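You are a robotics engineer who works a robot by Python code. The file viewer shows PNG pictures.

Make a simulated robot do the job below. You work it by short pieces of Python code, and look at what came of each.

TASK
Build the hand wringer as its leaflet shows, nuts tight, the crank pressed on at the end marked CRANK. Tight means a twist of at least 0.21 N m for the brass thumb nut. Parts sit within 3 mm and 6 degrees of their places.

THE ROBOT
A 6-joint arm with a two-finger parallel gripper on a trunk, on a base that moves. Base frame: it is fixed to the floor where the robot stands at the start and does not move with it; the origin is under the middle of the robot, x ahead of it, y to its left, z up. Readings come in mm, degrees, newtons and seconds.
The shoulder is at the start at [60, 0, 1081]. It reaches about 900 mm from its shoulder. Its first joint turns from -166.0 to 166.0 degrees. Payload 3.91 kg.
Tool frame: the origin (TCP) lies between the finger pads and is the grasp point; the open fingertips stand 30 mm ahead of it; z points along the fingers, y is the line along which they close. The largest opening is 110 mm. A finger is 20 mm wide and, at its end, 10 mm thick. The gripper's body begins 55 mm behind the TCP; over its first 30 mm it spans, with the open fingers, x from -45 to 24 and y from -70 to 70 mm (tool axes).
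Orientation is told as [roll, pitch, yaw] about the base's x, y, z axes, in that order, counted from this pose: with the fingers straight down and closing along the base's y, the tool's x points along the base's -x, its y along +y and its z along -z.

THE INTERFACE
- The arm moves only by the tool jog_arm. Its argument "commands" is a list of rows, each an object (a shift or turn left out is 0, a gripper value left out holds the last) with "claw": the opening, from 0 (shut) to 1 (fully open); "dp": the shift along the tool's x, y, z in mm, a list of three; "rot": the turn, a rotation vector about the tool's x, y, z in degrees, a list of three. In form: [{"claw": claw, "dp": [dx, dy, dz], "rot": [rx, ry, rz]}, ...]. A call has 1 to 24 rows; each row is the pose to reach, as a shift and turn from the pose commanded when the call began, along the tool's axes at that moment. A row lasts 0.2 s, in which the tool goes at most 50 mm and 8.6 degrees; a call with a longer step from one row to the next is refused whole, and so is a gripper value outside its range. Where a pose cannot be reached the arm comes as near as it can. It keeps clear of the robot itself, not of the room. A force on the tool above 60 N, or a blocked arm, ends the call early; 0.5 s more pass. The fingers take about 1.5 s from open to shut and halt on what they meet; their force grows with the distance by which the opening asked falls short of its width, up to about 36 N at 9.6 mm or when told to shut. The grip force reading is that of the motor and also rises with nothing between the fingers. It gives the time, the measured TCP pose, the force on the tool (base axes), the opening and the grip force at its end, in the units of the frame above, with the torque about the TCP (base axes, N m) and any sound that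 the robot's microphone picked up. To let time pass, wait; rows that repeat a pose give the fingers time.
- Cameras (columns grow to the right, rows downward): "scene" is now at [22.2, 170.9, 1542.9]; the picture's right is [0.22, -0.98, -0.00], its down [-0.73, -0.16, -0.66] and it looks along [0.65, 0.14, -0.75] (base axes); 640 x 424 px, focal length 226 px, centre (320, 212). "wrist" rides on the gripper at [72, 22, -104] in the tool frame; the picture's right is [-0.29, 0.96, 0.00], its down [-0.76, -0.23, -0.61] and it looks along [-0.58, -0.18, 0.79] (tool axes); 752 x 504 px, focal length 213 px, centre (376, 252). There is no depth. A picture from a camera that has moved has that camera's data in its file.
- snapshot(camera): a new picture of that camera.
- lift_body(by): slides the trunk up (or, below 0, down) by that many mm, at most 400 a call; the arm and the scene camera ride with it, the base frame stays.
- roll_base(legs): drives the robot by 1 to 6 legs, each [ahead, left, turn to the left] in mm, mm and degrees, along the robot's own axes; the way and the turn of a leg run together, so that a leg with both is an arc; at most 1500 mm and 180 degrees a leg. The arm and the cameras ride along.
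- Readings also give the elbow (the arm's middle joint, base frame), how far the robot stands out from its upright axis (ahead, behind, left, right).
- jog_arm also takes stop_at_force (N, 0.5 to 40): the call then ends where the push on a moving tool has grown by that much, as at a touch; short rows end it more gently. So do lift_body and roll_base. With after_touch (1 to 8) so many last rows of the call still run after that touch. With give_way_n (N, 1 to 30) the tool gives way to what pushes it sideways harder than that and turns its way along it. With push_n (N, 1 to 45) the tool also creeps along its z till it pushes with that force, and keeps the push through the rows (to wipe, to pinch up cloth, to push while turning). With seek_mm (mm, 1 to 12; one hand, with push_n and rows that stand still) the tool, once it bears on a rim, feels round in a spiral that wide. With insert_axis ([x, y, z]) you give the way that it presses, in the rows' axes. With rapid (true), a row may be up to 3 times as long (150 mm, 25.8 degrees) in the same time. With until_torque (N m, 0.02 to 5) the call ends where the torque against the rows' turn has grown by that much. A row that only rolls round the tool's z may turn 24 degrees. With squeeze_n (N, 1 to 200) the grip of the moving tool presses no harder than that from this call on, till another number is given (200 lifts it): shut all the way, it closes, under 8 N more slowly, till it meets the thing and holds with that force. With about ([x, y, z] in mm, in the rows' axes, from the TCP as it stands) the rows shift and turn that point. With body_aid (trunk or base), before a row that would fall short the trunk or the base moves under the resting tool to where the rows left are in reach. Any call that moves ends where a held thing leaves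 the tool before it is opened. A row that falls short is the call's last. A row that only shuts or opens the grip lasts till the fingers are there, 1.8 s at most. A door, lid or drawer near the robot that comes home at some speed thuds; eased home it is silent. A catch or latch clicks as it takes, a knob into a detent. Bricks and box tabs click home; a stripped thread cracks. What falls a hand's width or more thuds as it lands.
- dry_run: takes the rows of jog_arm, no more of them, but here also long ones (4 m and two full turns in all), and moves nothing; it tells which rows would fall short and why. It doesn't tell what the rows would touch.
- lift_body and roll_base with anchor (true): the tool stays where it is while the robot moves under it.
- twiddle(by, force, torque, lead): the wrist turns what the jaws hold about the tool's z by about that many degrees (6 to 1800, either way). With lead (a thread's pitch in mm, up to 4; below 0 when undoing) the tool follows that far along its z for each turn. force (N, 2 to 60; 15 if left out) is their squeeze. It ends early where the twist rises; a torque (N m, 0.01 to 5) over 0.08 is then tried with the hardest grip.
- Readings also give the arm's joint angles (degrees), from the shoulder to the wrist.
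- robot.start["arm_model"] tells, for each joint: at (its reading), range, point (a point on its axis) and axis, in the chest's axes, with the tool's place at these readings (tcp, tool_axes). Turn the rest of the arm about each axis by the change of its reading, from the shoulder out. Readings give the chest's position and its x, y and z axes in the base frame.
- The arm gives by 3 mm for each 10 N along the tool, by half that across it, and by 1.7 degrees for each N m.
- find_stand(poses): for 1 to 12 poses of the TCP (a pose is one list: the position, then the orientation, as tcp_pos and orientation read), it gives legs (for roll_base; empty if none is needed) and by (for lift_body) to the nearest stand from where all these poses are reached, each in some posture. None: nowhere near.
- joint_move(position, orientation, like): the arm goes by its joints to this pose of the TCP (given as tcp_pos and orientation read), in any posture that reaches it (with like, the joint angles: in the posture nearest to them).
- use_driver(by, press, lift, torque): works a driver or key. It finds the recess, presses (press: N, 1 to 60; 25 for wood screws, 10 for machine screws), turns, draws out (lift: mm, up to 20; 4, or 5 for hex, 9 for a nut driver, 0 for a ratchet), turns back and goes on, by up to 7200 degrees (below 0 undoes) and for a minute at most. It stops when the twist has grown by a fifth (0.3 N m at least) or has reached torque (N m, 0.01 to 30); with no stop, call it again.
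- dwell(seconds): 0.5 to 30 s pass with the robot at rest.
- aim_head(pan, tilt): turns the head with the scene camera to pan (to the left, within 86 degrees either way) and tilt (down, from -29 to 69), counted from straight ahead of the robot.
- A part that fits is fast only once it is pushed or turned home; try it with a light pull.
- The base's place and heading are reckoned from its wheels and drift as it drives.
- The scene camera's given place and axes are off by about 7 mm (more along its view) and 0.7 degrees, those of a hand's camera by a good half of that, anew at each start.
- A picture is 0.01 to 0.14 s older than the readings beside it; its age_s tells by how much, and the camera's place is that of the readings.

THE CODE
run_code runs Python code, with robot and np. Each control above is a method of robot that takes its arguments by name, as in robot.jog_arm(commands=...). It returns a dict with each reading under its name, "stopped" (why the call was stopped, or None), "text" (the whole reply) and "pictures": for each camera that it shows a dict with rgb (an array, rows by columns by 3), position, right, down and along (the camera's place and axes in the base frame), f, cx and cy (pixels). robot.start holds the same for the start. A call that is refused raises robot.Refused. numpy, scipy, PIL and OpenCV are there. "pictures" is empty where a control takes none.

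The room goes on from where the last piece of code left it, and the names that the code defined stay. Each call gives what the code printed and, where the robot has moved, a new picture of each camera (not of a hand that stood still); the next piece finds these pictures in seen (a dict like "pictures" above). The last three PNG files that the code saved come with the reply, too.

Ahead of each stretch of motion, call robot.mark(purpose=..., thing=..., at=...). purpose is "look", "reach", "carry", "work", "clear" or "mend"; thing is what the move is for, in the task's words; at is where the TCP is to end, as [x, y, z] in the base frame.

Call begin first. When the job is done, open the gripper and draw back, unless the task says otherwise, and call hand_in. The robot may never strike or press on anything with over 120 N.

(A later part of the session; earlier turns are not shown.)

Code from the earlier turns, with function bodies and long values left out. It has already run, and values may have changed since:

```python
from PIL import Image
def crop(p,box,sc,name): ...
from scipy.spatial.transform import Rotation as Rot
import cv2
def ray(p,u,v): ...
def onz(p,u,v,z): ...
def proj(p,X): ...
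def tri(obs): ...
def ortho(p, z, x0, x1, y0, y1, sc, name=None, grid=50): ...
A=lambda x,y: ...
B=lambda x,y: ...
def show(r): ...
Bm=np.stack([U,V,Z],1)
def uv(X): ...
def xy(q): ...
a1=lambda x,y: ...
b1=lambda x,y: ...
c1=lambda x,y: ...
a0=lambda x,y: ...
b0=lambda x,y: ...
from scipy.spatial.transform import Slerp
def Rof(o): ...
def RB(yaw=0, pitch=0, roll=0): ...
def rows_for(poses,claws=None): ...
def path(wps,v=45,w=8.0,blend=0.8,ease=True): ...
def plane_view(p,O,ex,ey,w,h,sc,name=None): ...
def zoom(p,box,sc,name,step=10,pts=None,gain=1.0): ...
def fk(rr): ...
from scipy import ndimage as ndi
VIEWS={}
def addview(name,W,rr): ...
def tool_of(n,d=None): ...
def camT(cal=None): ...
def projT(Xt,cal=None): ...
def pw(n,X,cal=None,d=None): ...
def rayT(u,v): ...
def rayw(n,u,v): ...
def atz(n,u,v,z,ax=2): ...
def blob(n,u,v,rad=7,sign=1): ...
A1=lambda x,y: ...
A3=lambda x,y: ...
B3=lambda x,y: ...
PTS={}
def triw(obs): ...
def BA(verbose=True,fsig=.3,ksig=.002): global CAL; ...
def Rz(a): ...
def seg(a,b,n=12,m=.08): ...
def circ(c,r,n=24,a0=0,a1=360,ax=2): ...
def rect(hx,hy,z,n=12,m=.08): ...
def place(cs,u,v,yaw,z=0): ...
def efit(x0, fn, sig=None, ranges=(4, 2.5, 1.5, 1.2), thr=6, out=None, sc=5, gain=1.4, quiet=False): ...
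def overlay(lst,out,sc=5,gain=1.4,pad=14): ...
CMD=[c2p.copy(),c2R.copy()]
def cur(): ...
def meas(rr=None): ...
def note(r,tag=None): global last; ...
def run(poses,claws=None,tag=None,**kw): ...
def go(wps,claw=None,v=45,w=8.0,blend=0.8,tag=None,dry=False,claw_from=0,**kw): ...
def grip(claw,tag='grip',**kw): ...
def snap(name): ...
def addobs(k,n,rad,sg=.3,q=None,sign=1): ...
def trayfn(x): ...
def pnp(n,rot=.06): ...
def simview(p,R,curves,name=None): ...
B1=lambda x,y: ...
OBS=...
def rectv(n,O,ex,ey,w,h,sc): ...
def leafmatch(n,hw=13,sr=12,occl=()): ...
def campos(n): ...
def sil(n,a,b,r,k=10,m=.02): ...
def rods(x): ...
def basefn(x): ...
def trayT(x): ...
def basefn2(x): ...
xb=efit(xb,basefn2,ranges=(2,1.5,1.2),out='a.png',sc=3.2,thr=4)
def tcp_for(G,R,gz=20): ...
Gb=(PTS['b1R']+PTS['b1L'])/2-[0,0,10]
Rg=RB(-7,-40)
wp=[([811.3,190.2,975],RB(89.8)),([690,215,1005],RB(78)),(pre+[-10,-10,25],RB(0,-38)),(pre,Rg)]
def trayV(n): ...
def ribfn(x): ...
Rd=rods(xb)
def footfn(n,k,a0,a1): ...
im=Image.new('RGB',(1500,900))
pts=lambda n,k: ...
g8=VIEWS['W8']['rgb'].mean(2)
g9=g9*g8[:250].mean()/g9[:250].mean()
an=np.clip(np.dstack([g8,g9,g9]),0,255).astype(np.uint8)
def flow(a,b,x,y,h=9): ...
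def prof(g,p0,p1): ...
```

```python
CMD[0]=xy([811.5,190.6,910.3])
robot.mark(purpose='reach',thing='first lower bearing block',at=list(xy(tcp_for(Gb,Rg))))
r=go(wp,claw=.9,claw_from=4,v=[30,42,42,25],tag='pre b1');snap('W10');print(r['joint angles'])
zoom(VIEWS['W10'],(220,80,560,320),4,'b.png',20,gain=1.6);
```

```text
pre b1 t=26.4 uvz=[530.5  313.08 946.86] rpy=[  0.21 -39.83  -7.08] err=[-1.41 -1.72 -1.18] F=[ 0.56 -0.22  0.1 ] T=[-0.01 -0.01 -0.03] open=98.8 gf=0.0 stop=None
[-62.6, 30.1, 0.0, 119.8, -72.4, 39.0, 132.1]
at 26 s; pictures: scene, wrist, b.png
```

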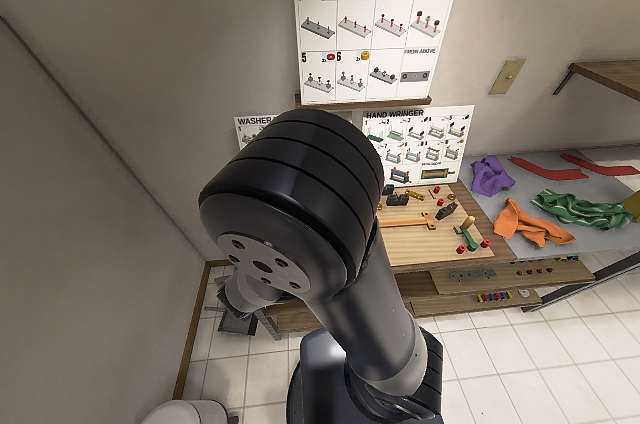

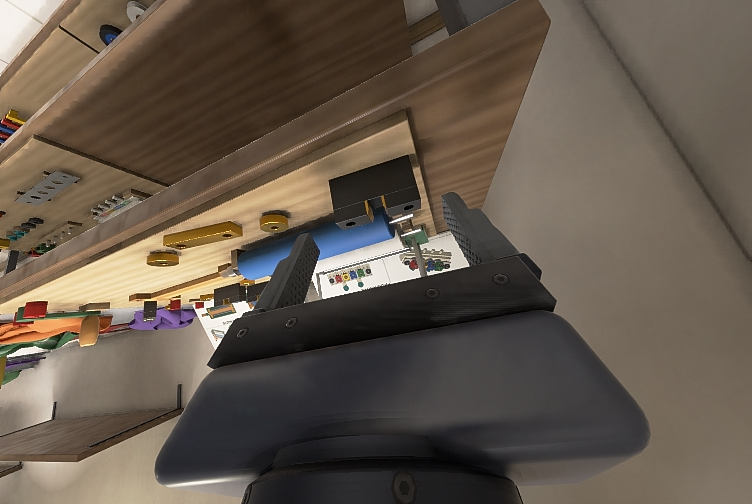

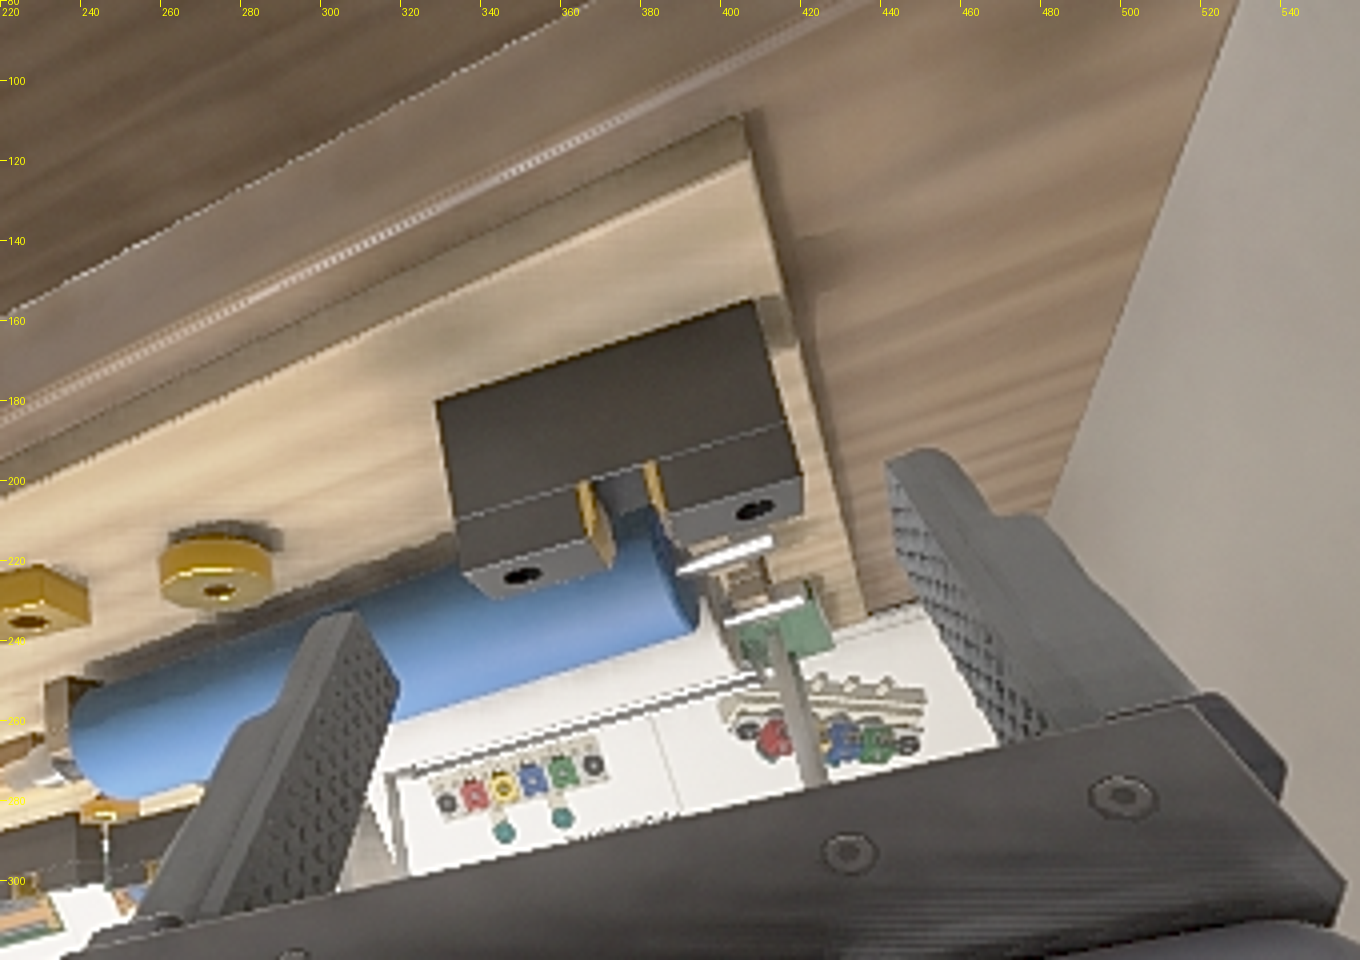

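```python
for k,rad in [('b1R',7),('b1L',7)]: addobs(k,'W10',rad)
OBS+=[('nut1','W10',274.2,227.8,.3),('pl1L','W10',227,235.5,.4),('lgreen','W10',361,272.6,.3),('L9','W10',346.2,287.8,.4)]
BA(False);print(VIEWS['W10']['d'],{k:PTS[k] for k in ['b1R','b1L','nut1','pl1L','fb2L','barRN','nut2']})
BL,BT,BH=76.,22.,42.
def vis_edges(n,hx,hy,z0,z1,T,k=10,m=.08):
    # box edges facing the camera; T maps local->frame points
    c=campos(n);O=T(np.zeros((1,3)))[0];Ax=T(np.eye(3))-O;cl=Ax@(c-O)
    fx={1:cl[0]>hx,-1:cl[0]<-hx};fy={1:cl[1]>hy,-1:cl[1]<-hy};fz={z1:cl[2]>z1,z0:cl[2]<z0};E={}
    for a in(1,-1):
        for z in(z0,z1):
            if fx[a] or fz[z]: E['x',a,z==z1]=seg((a*hx,-hy,z),(a*hx,hy,z),k,m)
            if fy[a] or fz[z]: E['y',a,z==z1]=seg((-hx,a*hy,z),(hx,a*hy,z),k,m)
        for b in(1,-1):
            if fx[a] or fy[b]: E['z',a,b]=seg((a*hx,b*hy,z0),(a*hx,b*hy,z1),k,m)
    return E
def block_curves(n,T,L=None,Th=None,H=None,hr=4.5,skip=(),slot=11):
    # local: origin at top centre, y along the length, z up
    L=L or BL;Th=Th or BT;H=H or BH
    E=vis_edges(n,Th/2,L/2,-H,0,T);cs=[]
    for k,c in E.items():
        if k in skip: continue
        if k[0]=='x' and k[2] and slot: cs+=[seg((c[0,0],s_*slot,0),(c[0,0],s_*L/2,0),6) for s_ in(1,-1)]
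        else: cs.append(c)
    cs+=[circ((0,s_*27,0),hr,16) for s_ in(1,-1)]
    return [T(c) for c in cs]
def Tw(u,v,yaw,z): return lambda c:c@Rz(yaw).T+[u,v,z]
def bfn(x):
    T=Tw(*x[:4]);return [(n,block_curves(n,T,x[4],x[5],x[6],x[7])) for n in ['W10','W7']]
xk=efit([576.6,309.3,-7,904.4,76,22,42,4.5],bfn,out='a.png',sc=7,gain=1.8)
```

```text
b1R W10 [350.7 223.9] [-0.6  1.1]
b1L W10 [408.7 207.5] [-1.1  1.2]
CAL [5.343, 0.72, -4.737, -0.675, 0.167, 0.148, -0.026, 0.0] sd [0.357, 0.301, 0.537, 0.047, 0.054, 0.054, 0.24, 0.001] cost 27.172891894486725 143
[ 0.14  0.25 -0.12 -0.   -0.03  0.01] {'b1R': array([573.56, 281.9 , 904.94]), 'b1L': array([580.23, 335.44, 904.93]), 'nut1': array([584.24, 186.43, 875.08]), 'pl1L': array([568.04, 135.89, 872.83]), 'fb2L': array([ 782.79, -115.95,  861.05]), 'barRN': array([ 665.47, -243.17,  872.39]), 'nut2': array([775.18, -77.7 , 873.93])}
fit [577.04 308.68  -7.09 904.93  75.41  19.49  43.59   4.37] n 208 / 232 med 0.1 sd [0.05 0.04 0.1  0.03 0.08 0.11 0.11 0.05]
at 26 s; pictures: a.png
```

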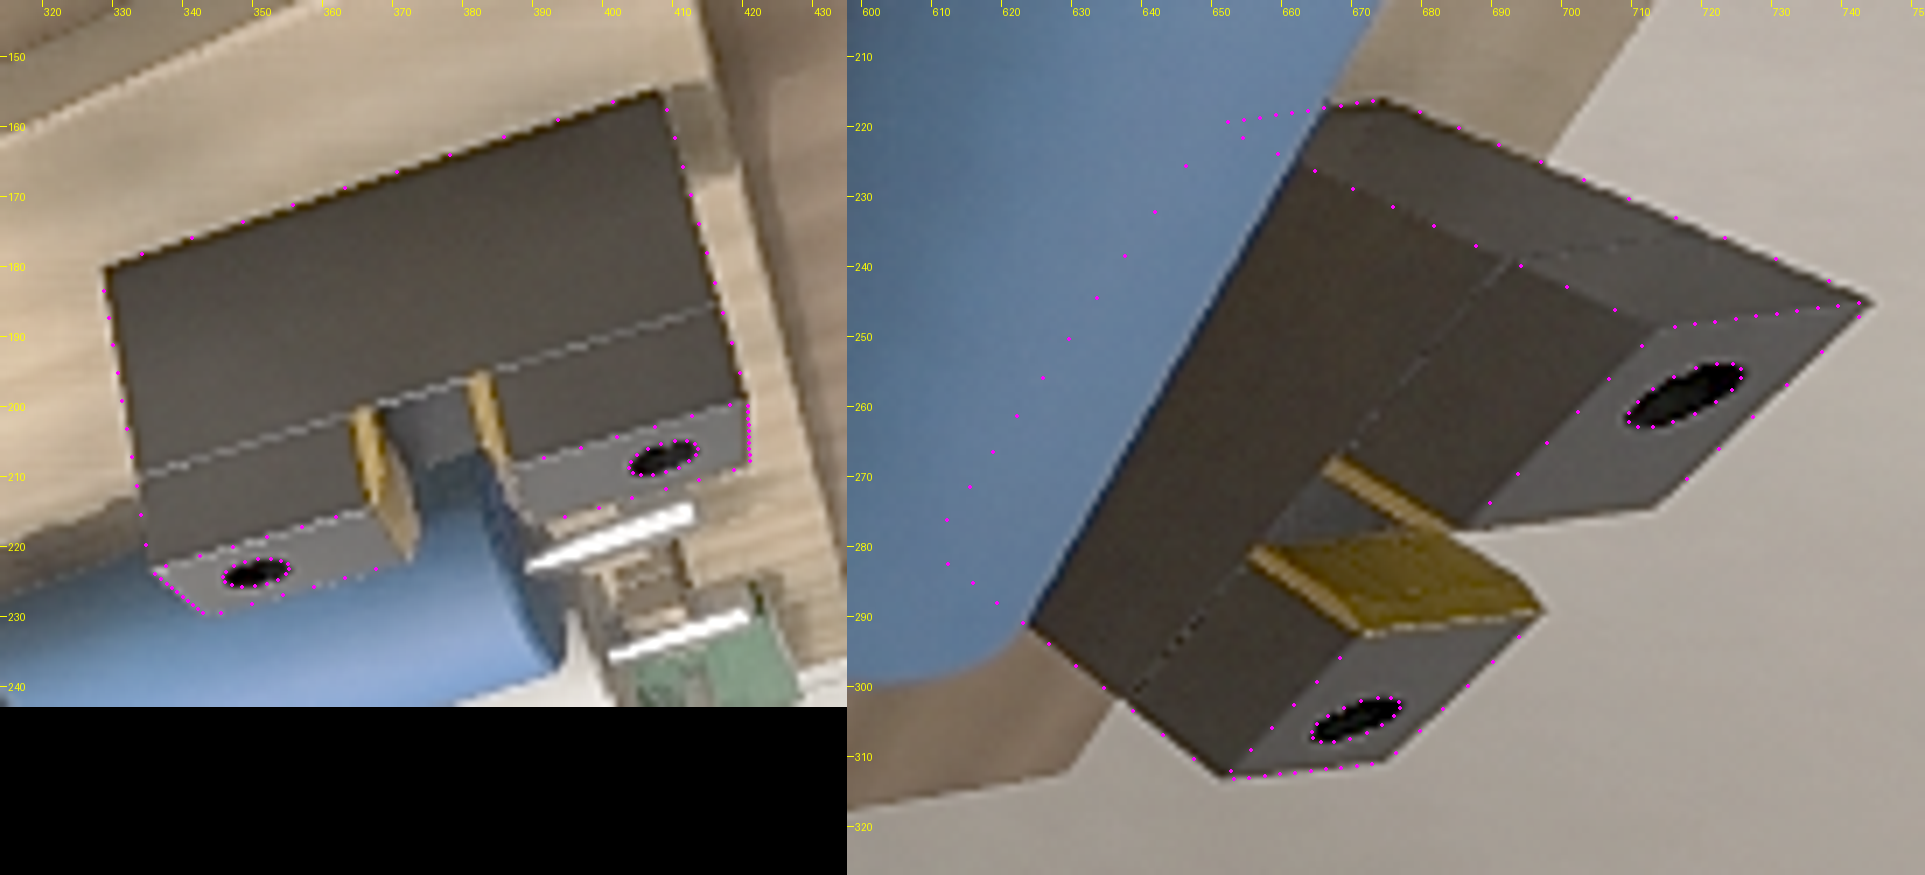

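```python
BL,BT,BH=75.5,19.5,43.6
def sync(n,k=1.0,rot=0.5):
    p,R=tool_of(n);CMD[0]=CMD[0]+k*(xy(p)-CMD[0])
    CMD[1]=Rot.from_rotvec(rot*Rot.from_matrix(Bm@R@CMD[1].T).as_rotvec()).as_matrix()@CMD[1]
sync('W10',.8)
Gb=np.array([577.0,308.7,894.0]);Rg=RB(-7.1,-40)
r=go([(tcp_for(Gb,Rg),Rg)],v=22,blend=.6,tag='in b1')
r=grip(0);snap('W11')
def Tt(x): # block pose in the tool frame: x[:3] top centre, x[3:6] rotation vector on top of Rnom
    Rr=Rot.from_rotvec(x[3:6],degrees=True).as_matrix()@RNOM
    return lambda c:c@Rr.T+x[:3]
RNOM=(Bm.T@Rg).T@Rz(-7.1)
top0=(Bm.T@Rg).T@(np.array([577,308.7,904.9])-tcp_for(Gb,Rg));print(top0)
xh=efit([*top0,0,0,0],lambda x:[('W11@T',block_curves('W11@T',Tt(x),hr=4.4))],sig=[3,3,3,3,3,3],out='a.png',sc=8,gain=1.8)
```

```text
in b1 t=27.6 uvz=[562.85 311.63 910.29] rpy=[ -0.55 -40.22  -6.54] err=[-1.39  1.35  0.96] F=[-0.09  0.04  0.  ] T=[-0.03  0.    0.02] open=98.8 gf=0.1 stop=None
grip t=28.7 uvz=[562.49 311.85 911.38] rpy=[ -0.12 -40.26  -6.89] err=[-1.75  1.56  2.06] F=[-0.48 -0.67  2.6 ] T=[ 0.05 -0.02 -0.01] open=75.5 gf=36.1 stop=None
    ['mean force: [-0.36, -0.1, 1.28]']
[-7.01  0.   11.65]
fit [-7.2  -0.06 12.81 -0.24 -0.62 -0.04] n 103 / 106 med 0.18 sd [0.14 0.06 0.2  0.35 0.25 0.24]
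at 29 s; pictures: scene, wrist, a.png
```

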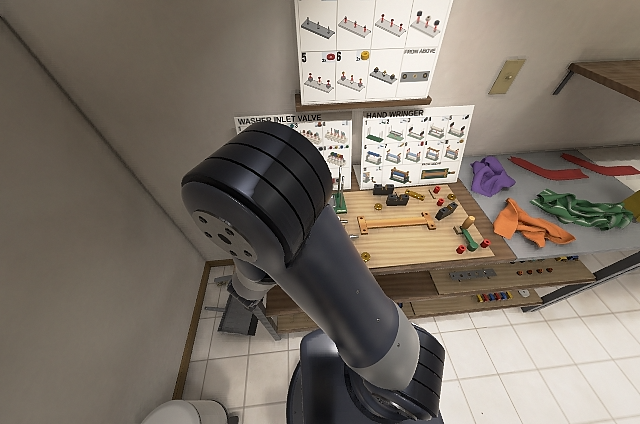

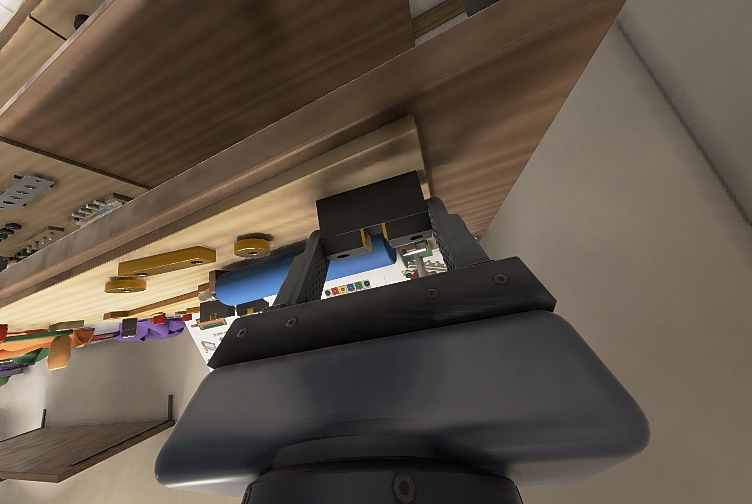

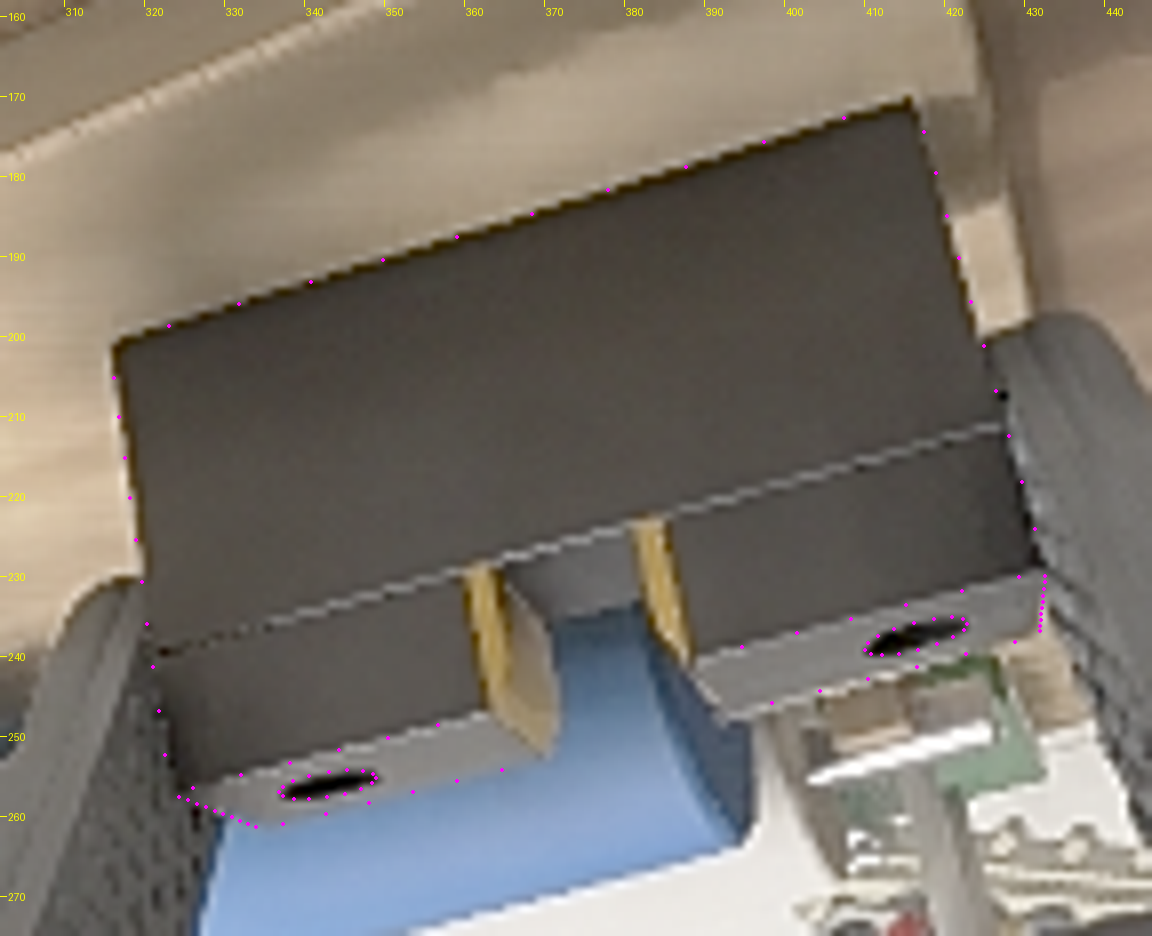

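```python
print([ (k,pw('W11',PTS[k])) for k in ['nut1','pl1L','pl1R','lgreen']])
zoom(VIEWS['W11'],(110,225,380,300),5.5,'a.png',gain=1.3,pts=[pw('W11',PTS[k]) for k in ['nut1','pl1L','pl1R','lgreen']])
for k in ['nut1','pl1L','pl1R']: addobs(k,'W11',5,sg=.4)
d=pnp('W11');print(d);VIEWS['W11']['d']=d*.6
p,R=tool_of('W11');print((np.array([577.04,308.68,904.93])-p)@R, Rot.from_matrix(R.T@Rz(-7.1)@RNOM.T).as_rotvec(degrees=True))
xb=efit(xb,basefn2,ranges=(2,1.5,1.2),thr=4);Rd=rods(xb);print(Rd)
```

```text
[('nut1', array([252.13, 252.36])), ('pl1L', array([195.83, 261.31])), ('pl1R', array([140.49, 273.06])), ('lgreen', array([358.83, 284.38]))]
nut1 W11 [252.8 253. ] [0.7 0.6]
pl1L W11 [195.5 262.3] [-0.3  1. ]
pl1R W11 [140.5 274. ] [-0.   0.9]
[ 0.64 -1.16 -1.15  0.   -0.   -0.  ]
[-6.95 -0.68 12.99] [0.02 0.29 0.21]
fit [ 811.14  189.36   -0.16  243.93  873.44 1029.55   98.3   289.33    3.93] n 246 / 260 med 0.09 sd [0.08 0.13 0.03 0.26 0.23 0.04 0.17 0.31 0.03]
{'RN': array([783.8 ,  67.48,   0.  ]), 'RF': array([837.8 ,  67.33,   0.  ]), 'LN': array([784.49, 311.4 ,   0.  ]), 'LF': array([838.49, 311.25,   0.  ])}
at 29 s; pictures: a.png
```

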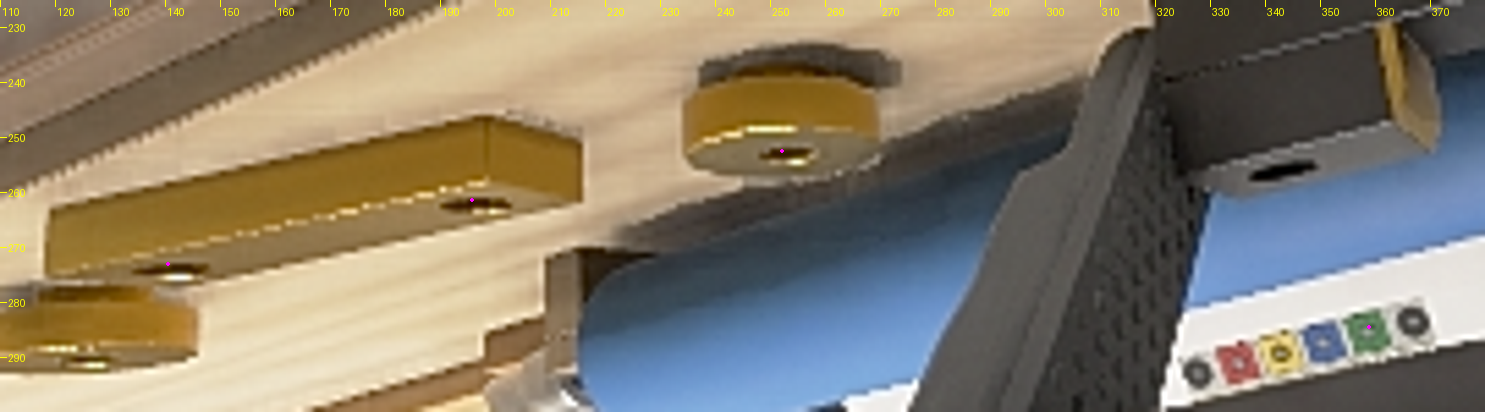

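```python
OBS[:]=[o for o in OBS if o[1]!='W11']
sync('W11',.6)
HP=np.array([-7.15,-.06,12.85]);HR=Rot.from_rotvec([0,-.2,0],degrees=True).as_matrix()@RNOM
def held_to(P,yaw,tilt=None):
    Rb=Rz(yaw)@HR.T if tilt is None else tilt@Rz(yaw)@HR.T
    return (np.array(P,float)-Rb@HP,Bm@Rb)
LC=(Rd['LN']+Rd['LF'])/2;RC=(Rd['RN']+Rd['RF'])/2;ZT=1029.5;YB=-.16
wp=[held_to([577,308.7,960],-7),held_to([690,311,1095],45),held_to(LC+[0,0,ZT+44+22],90+YB),held_to(LC+[0,0,ZT+44+8],90+YB)]
assert go(wp,dry=True)
robot.mark(purpose='carry',thing='first lower bearing block',at=list(xy(held_to(LC+[0,0,918],90+YB)[0])))
r=go(wp,v=[30,42,40,12],tag='hover b1');snap('W12');print(r['joint angles'])
zoom(VIEWS['W12'],(260,60,480,290),5,'b.png',20,gain=1.4);
```

```text
16 every row is in reach
hover b1 t=33.0 uvz=[ 812.55  297.78 1086.77] rpy=[ -0.19 -39.81  90.06] err=[ 1.16  0.17 -0.03] F=[-0.13 -0.59 -1.5 ] T=[-0.04 -0.04 -0.02] open=75.5 gf=35.8 stop=None
[-10.6, 45.4, 0.0, 58.9, 41.4, 71.9, -91.2]
at 33 s; pictures: scene, wrist, b.png
```

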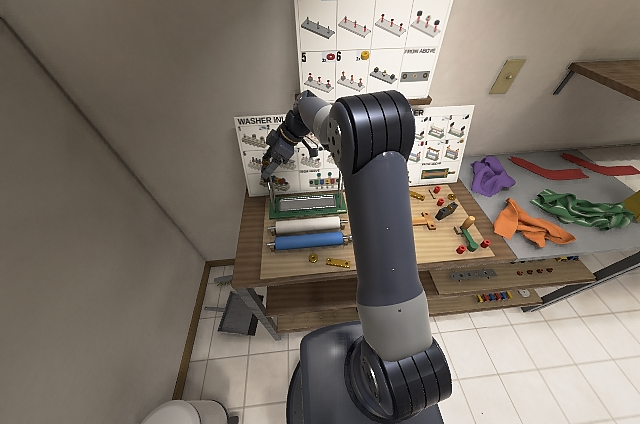

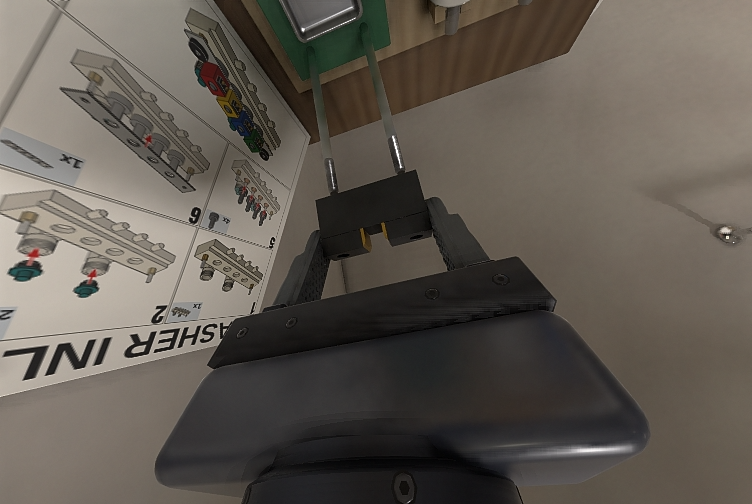

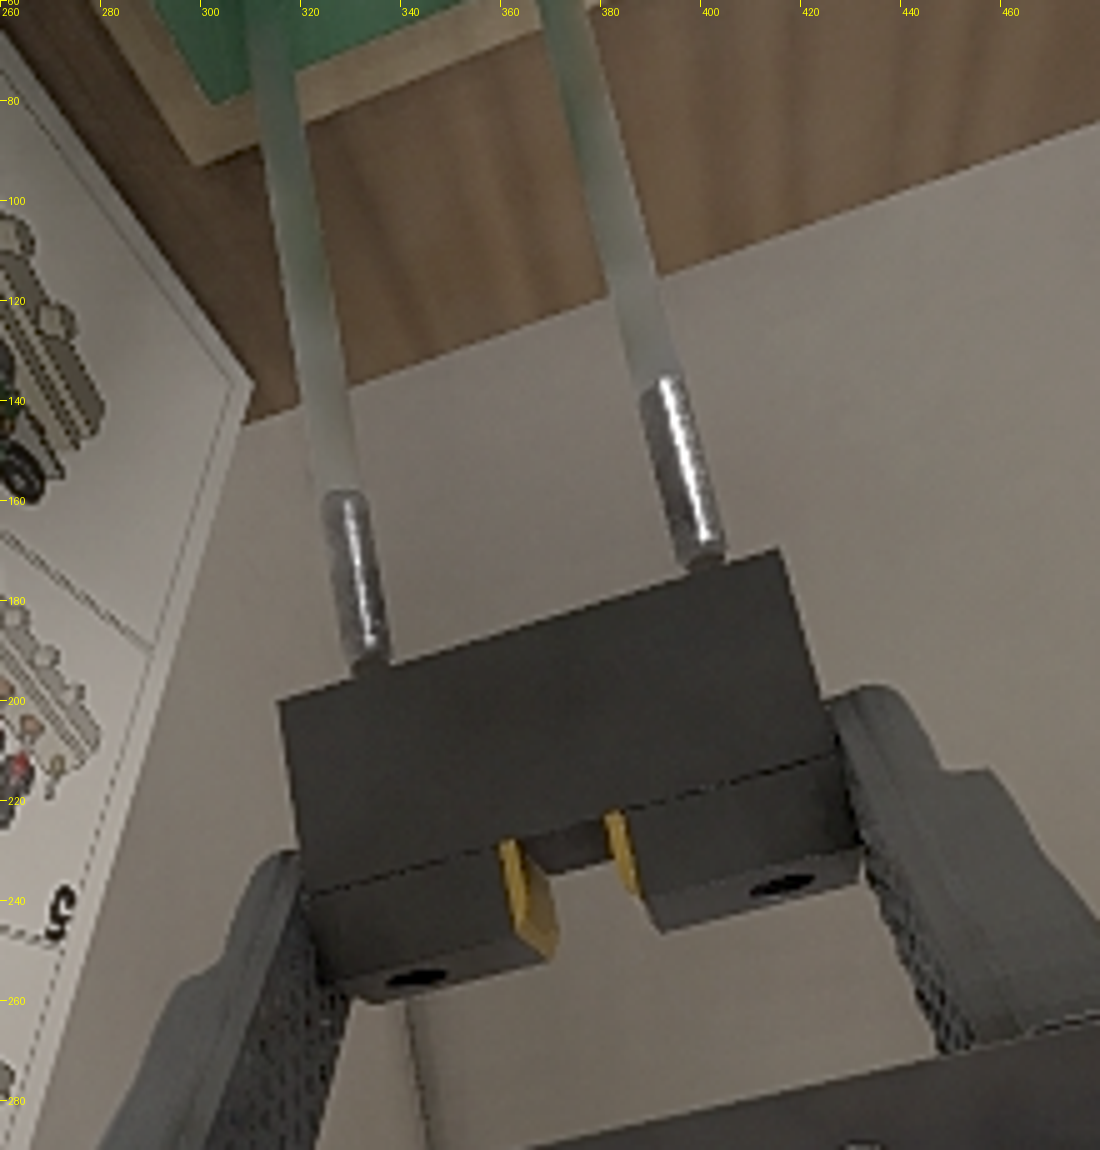

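```python
def locate(n,wfn,sig=(1.2,1.2,1.2,.08,.08,.08),out=None,sc=4,gain=1.6,ranges=(3,2,1.5,1.2),thr=4):
    def fn(d):
        old=VIEWS[n]['d'];VIEWS[n]['d']=np.array(d);cs=wfn(n);p,R=tool_of(n);VIEWS[n]['d']=old
        return [(n+'@T',[(c-p)@R for c in cs])]
    d=efit(np.zeros(6),fn,sig=sig,ranges=ranges,thr=thr,out=out,sc=sc,gain=gain);VIEWS[n]['d']=d;return d
def rz(k,h): return np.array([Rd[k][0],Rd[k][1],h])
def foot(n,k,z=873.9):
    c=campos(n)-rz(k,0);a=np.degrees(np.arctan2(c[1],c[0]));return circ(rz(k,z),4,8,a-60,a+60)
def baseedges(): return place(rect(xb[6]/2,xb[7]/2,0,40,.04),xb[0],xb[1],xb[2],xb[4])
def wl(n):
    e=baseedges()
    return sum([sil(n,rz(k,885),rz(k,995),3.93,14)+sil(n,rz(k,999),rz(k,1026),3.93,10)+[foot(n,k)] for k in('LN','LF')],[])+[e[1][::2],e[0][34:],e[2][:8]]
leafmatch('W12');print(pnp('W12') if any(o[1]=='W12' for o in OBS) else None)
d=locate('W12',wl,out='a.png')
xh=efit([*HP,0,0,0],lambda x:[('W12@T',block_curves('W12@T',Tt(x),hr=4.4))],sig=[3,3,3,3,3,3],out='b.png',sc=6,gain=1.8)
def report(n,keys,H):
    p,R=tool_of(n)
    hs=[p+R@(HP+HR@[0,s_*27,-H]) for s_ in(1,-1)];hs.sort(key=lambda a:a[0])
    e=[h-rz(k,ZT) for h,k in zip(hs,keys)];up=R@HR[:,2]
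    print('hole - tip',e,'tilt',np.degrees(up[:2]),'tool',p);return e
report('W12',('LN','LF'),44);
```

```text
W12 3
[ 1.55 -0.05 -0.74  0.05  0.08 -0.04]
fit [ 0.22 -0.8  -0.49  0.01  0.06 -0.05] n 118 / 146 med 0.13 sd [0.08 0.22 0.38 0.07 0.04 0.09]
fit [-7.26 -0.   13.33 -0.37  0.67 -0.31] n 104 / 106 med 0.11 sd [0.13 0.06 0.18 0.33 0.28 0.24]
hole - tip [array([ 0.92, -0.97,  7.23]), array([ 0.92, -0.9 ,  7.31])] tilt [-0.09  0.06] tool [ 812.24  296.73 1086.08]
at 33 s; pictures: a.png, b.png
```

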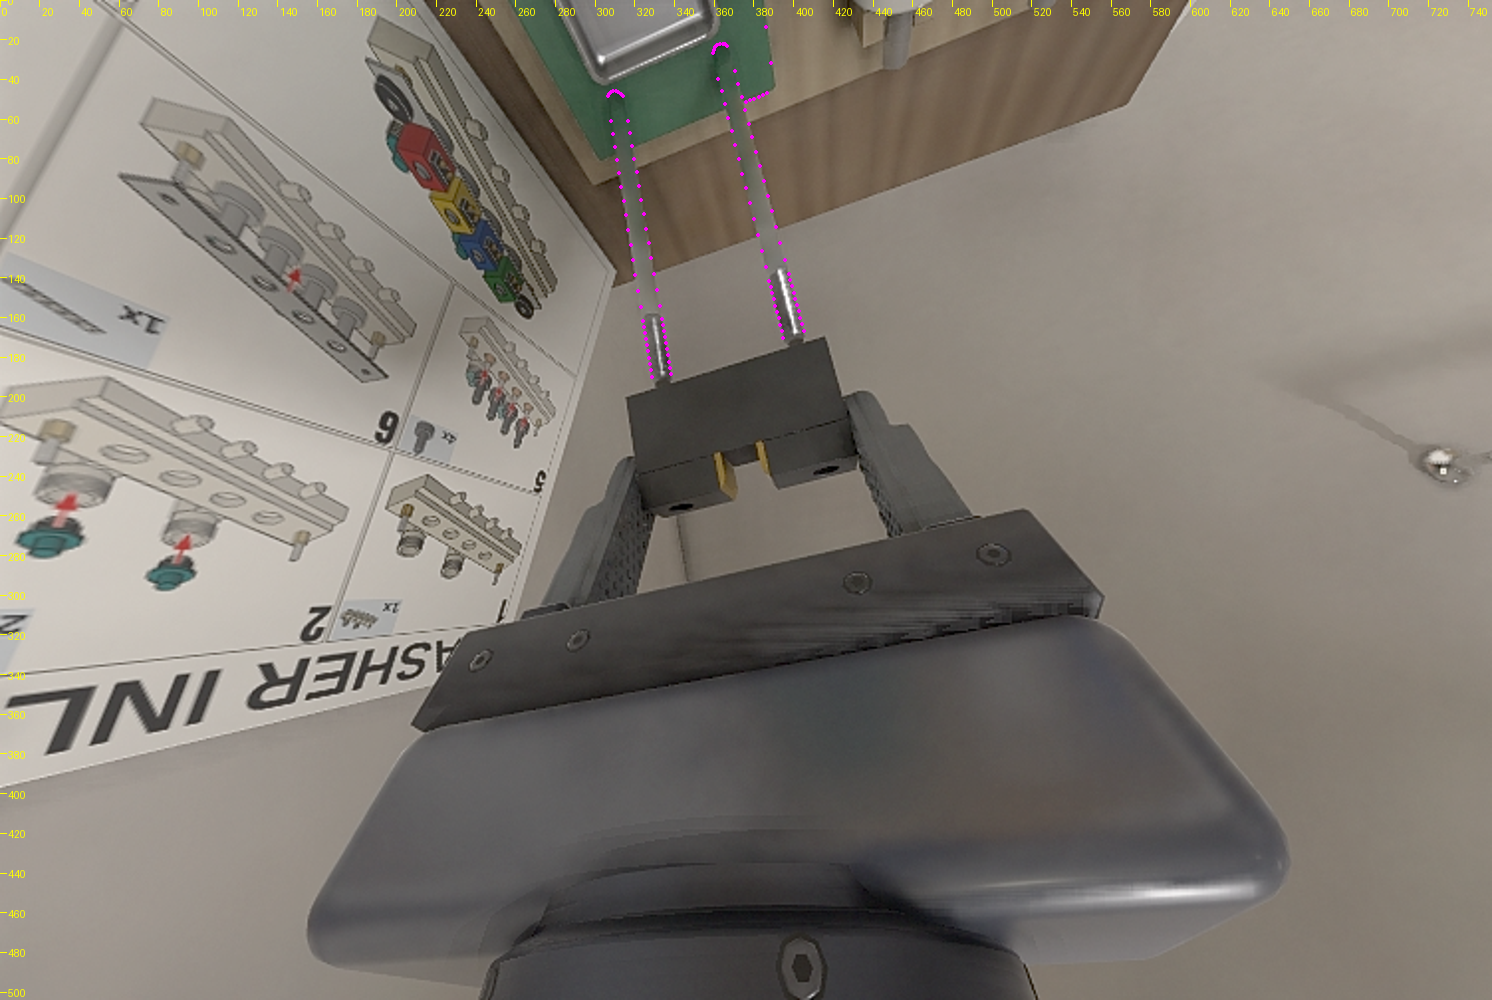

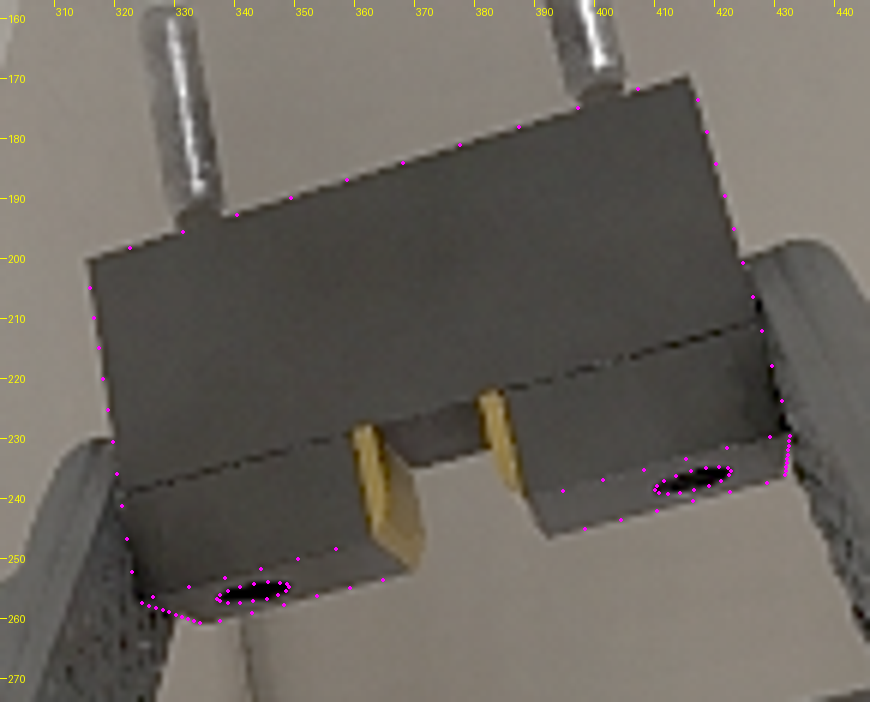

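```python
def rel(d): return (uv(CMD[0])+np.array(d,float),None)
def rowsz(start,zs):
    return [(xy(np.array(start,float)+[0,0,z]),CMD[1].copy()) for z in zs]
st=uv(CMD[0])+[-.9,1.0,0];print(st)
zs=[-1.5,-4,-6,-8,-10,-12,-15,-20,-30]
r=run(rowsz(st,zs),tag='enter b1',stop_at_force=6)
```

```text
[ 810.49  298.61 1086.8 ]
enter b1 t=35.5 uvz=[ 810.92  298.26 1057.59] rpy=[ -0.5  -39.83  90.06] err=[ 0.43 -0.35  0.8 ] F=[3.36 0.61 0.6 ] T=[ 0.03 -0.08 -0.03] open=75.5 gf=36.2 stop=None
at 36 s; pictures: scene, wrist
```

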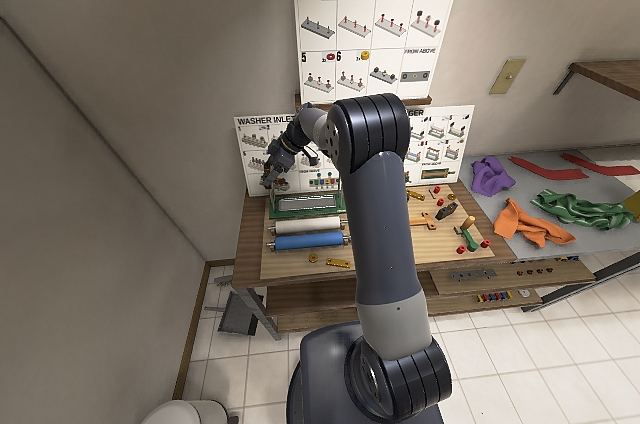

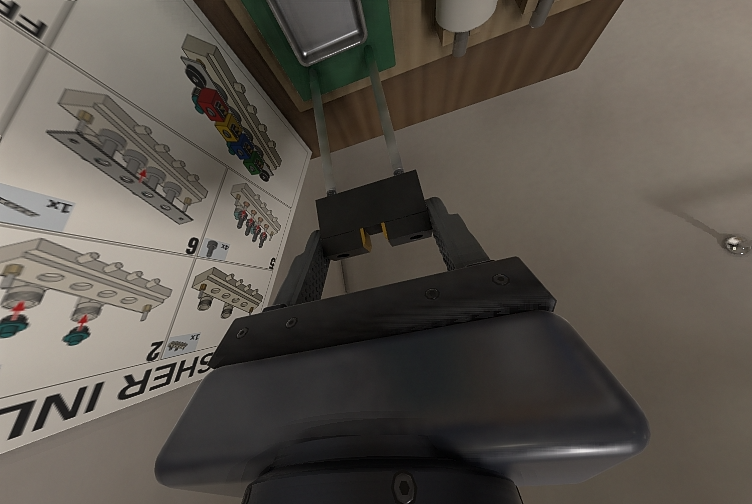

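```python
st=uv(CMD[0])+[.75,.1,0]
zs=list(np.linspace(-5,-125,13))+[-128,-130.5,-132.5,-134.5,-136.5]
r=run(rowsz(st,zs),tag='seat b1',stop_at_force=8);snap('W13')
```

```text
seat b1 t=42.2 uvz=[812.33 298.52 925.29] rpy=[ -0.18 -39.86  90.13] err=[ 1.09 -0.19  5.  ] F=[ 0.32 -4.1   0.  ] T=[-0.01  0.04  0.07] open=75.5 gf=35.7 stop=stopped in row 18: the force on the tool changed by as much as was asked; the commanded pose now lies on the row's line, as far along as the tool got
    ["stopped in row 18: the force on the tool changed by as much as was asked; the commanded pose now lies on the row's line, as far along as the tool got"]
at 42 s; pictures: scene, wrist
```

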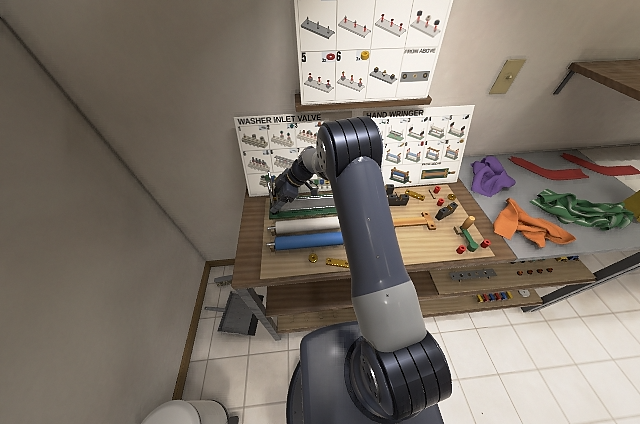

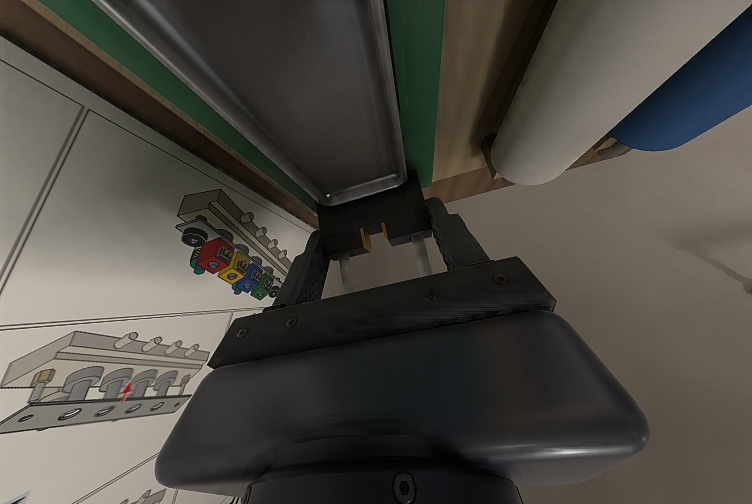

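```python
for q in [(650,425),(155,470),(557,308),(207,366),(520,256),(228,320)]:
    c,d=rayT(*q);print(q,[c+d*(x-c[0])/d[0] for x in (24,35)])
def boxpts(x,y,z,st=6):
    g=[np.linspace(a,b,max(2,int((b-a)/st)+2)) for a,b in(x,y,z)];P=np.stack(np.meshgrid(*g),-1).reshape(-1,3)
    m=np.zeros(len(P),bool)
    for i,(a,b) in enumerate((x,y,z)): m|=np.isclose(P[:,i],a)|np.isclose(P[:,i],b)
    return P[m]
def handpts(w):
    P=[boxpts((-45,24),(-70,70),(-85,-55),4),boxpts((-45,35),(-90,90),(-150,-85)),boxpts((55,100),(-5,50),(-140,-100)),boxpts((-45,45),(-45,45),(-250,-150),9)]
    for s_ in(1,-1):
        for t,z in((10,(5,30)),(18,(-25,5)),(26,(-55,-25))): P.append(boxpts((-10,10),sorted((s_*w/2,s_*(w/2+t))),z,3))
    return np.vstack(P)
OBST={}
def obox(name,u,v,yaw,hx,hy,z0,z1): OBST[name]=('b',u,v,yaw,hx,hy,z0,z1)
def ocyl(name,u,v,r,z0,z1): OBST[name]=('c',u,v,r,z0,z1)
def odist(P,o):
    if o[0]=='b':
        Q=(P-[o[1],o[2],(o[6]+o[7])/2])@Rz(o[3]);D=np.abs(Q)-[o[4],o[5],(o[7]-o[6])/2]
    elif o[0]=='c': D=np.c_[np.hypot(P[:,0]-o[1],P[:,1]-o[2])-o[3],np.abs(P[:,2]-(o[4]+o[5])/2)-(o[5]-o[4])/2]
    elif o[0]=='p': return ((P-o[1])@o[2]).min()
    return (np.linalg.norm(np.maximum(D,0),axis=1)+np.minimum(D.max(1),0)).min()
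def setrods():
    for k in Rd: ocyl('rod'+k,*Rd[k][:2],4,860,1030)
setrods()
OBST['leaflet']=('p',np.array([914.5-8,0,891.7]),np.array([-np.cos(np.radians(25)),0,np.sin(np.radians(25))]))
OBST['mat']=('p',np.array([0,0,861.5]),np.array([0,0,1.]))
obox('base',811,189.4,0,50,145,860,887);obox('rollers',693,165,0,58,165,860,915);obox('lowL',811.5,311.3,0,38,10,870,919)
obox('b2',789.2,-154.1,-5,10,38,860,905);obox('b3',849.9,-116,-7,10,38,860,905);obox('bar',695,-121,1,38,135,860,874)
obox('b4',722,-311,40,10,38,860,905);ocyl('crankh',655,-372,13,860,945)
def clearance(ps,w,held=None,skip=(),n=5):
    H=handpts(w) if held is None else np.vstack([handpts(w),held]);res={}
    pp=[(CMD[0],CMD[1])]+list(ps);dense=[]
    for (a,A),(b,B) in zip(pp[:-1],pp[1:]):
        m=max(1,int(np.linalg.norm(a-b)/12)+1);sl=Slerp([0,1],Rot.from_matrix([A,B]))
        dense+=[(a+(b-a)*t,sl(t).as_matrix()) for t in np.arange(1,m+1)/m]
    for i,(p,R) in enumerate(dense):
        P=uv(p)+H@(Bm.T@R).T
        for k,o in OBST.items():
            if k in skip: continue
            d=odist(P,o)
            if k not in res or d<res[k][0]: res[k]=(round(float(d),1),round(i/len(dense),2))
    print('clear',sorted(res.items(),key=lambda a:a[1][0])[:n]);return min(v[0] for v in res.values())
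G2=(PTS['b2L']+PTS['b2R'])/2;dd=PTS['b2L']-PTS['b2R'];y2=-np.degrees(np.arctan2(dd[0],dd[1]));G2[2]=894;print(G2,y2)
Rg=RB(y2,-40);pre=tcp_for(G2,Rg,65)
p0=uv(CMD[0]);back=p0-60*uv(CMD[1][:,2])
wp=[(back,None),([705,225,1005],RB(70,-40)),([680,0,1000],RB(15,-40)),(pre+[-20,5,25],Rg),(pre,Rg)]
clearance(path(wp,[25,42,45,42,25]),96,n=8);go(wp,dry=True)
```

```text
(650, 425) [array([ 24.  ,  52.29, -98.75]), array([  35.  ,   46.24, -100.79])]
(155, 470) [array([ 24.  , -48.99, -99.08]), array([  35.  ,  -34.31, -101.06])]
(557, 308) [array([ 24.  ,  53.04, -75.88]), array([ 35.  ,  46.83, -82.6 ])]
(207, 366) [array([ 24.  , -52.51, -74.42]), array([ 35.  , -37.11, -81.44])]
(520, 256) [array([ 24.  ,  54.79, -55.95]), array([ 35.  ,  48.22, -66.75])]
(228, 320) [array([ 24.  , -56.27, -55.68]), array([ 35.  , -40.1 , -66.54])]
[ 788.61 -154.27  894.  ] -4.976342252271061
clear [('rollers', (3.3, 0.0)), ('lowL', (9.1, 0.0)), ('rodLF', (14.5, 0.0)), ('rodLN', (14.7, 0.0)), ('base', (14.8, 0.0)), ('rodRN', (16.0, 0.14)), ('b2', (22.8, 0.98)), ('rodRF', (36.8, 0.09))]
17 every row is in reach
at 42 s; pictures: scene, wrist
```

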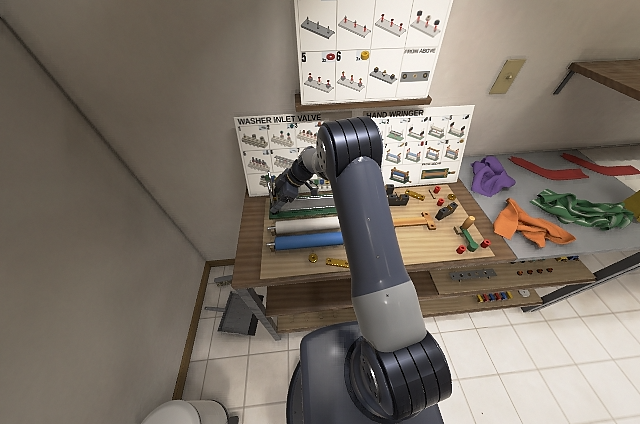

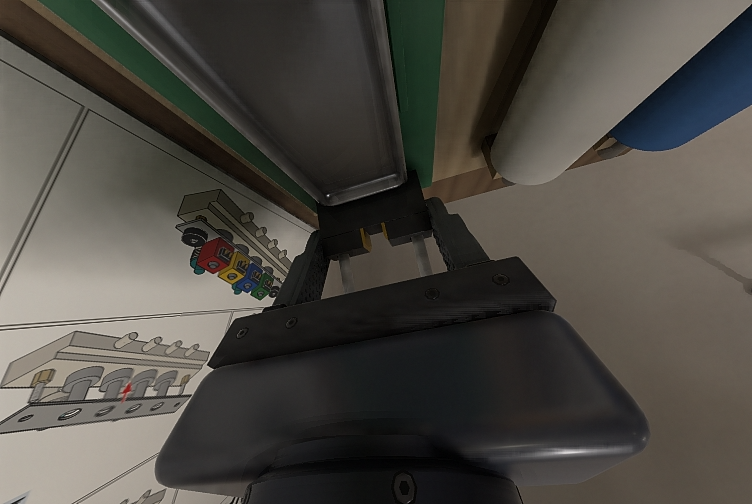

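```python
def handpts(w):
    P=[boxpts((-45,24),(-70,70),(-85,-55),4),boxpts((-45,32),(-66,66),(-150,-85)),boxpts((55,100),(-5,50),(-140,-100)),boxpts((-45,45),(-45,45),(-250,-150),9)]
    for s_ in(1,-1):
        for t,z in((10,(5,30)),(18,(-25,5)),(22,(-55,-25))): P.append(boxpts((-10,10),sorted((s_*w/2,s_*(w/2+t))),z,3))
    return np.vstack(P)
robot.mark(purpose='clear',thing='first lower bearing block',at=list(xy(back)))
r=grip(.87,'open')
robot.mark(purpose='reach',thing='second lower bearing block',at=list(xy(tcp_for(G2,Rg))))
r=go(wp,v=[25,42,45,42,25],tag='pre b2');snap('W14')
def fitblock(n,x0,views=None,**kw):
    views=views or [n]
    return efit(x0,lambda x:[(m,block_curves(m,Tw(*x[:4]),hr=4.4,**kw)) for m in views],sig=[3,3,3,1],out='a.png',sc=7,gain=1.8)
leafmatch('W14')
x2=fitblock('W14',[G2[0],G2[1],y2,904.9])
```

```text
open t=43.0 uvz=[812.42 300.69 924.66] rpy=[ -0.05 -39.85  90.05] err=[ 0.09  2.17 -0.63] F=[ 0.43 -0.28  1.2 ] T=[-0.02 -0.02 -0.01] open=95.6 gf=0.1 stop=None
    ['mean force: [0.24, -1.06, 0.2]']
pre b2 t=47.8 uvz=[ 744.03 -150.1   943.63] rpy=[ -0.18 -39.6   -4.79] err=[-2.96  0.54 -0.16] F=[-0.69  0.7   0.5 ] T=[ 0.01 -0.    0.  ] open=95.6 gf=0.1 stop=None
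W14 16
Traceback (most recent call last):
  File "code45", line 15, in <module>
    x2=fitblock('W14',[G2[0],G2[1],y2,904.9])
  File "code45", line 13, in fitblock
    return efit(x0,lambda x:[(m,block_curves(m,Tw(*x[:4]),hr=4.4,**kw)) for m in views],sig=[3,3,3,1],out='a.png',sc=7,gain=1.8)
  File "code16", line 32, in efit
    o=least_squares(f,x,loss='cauchy',f_scale=1.5);x=o.x
  File "code16", line 31, in f
    q=np.vstack([c for n,cs in allp(x) for c in cs]);return np.r_[((q-T)*N).sum(1)*Wt/.3,(x-x0)/sig]
                                                                    ~^~
ValueError: operands could not be broadcast together with shapes (126,2) (106,2)
at 48 s; pictures: scene, wrist
```

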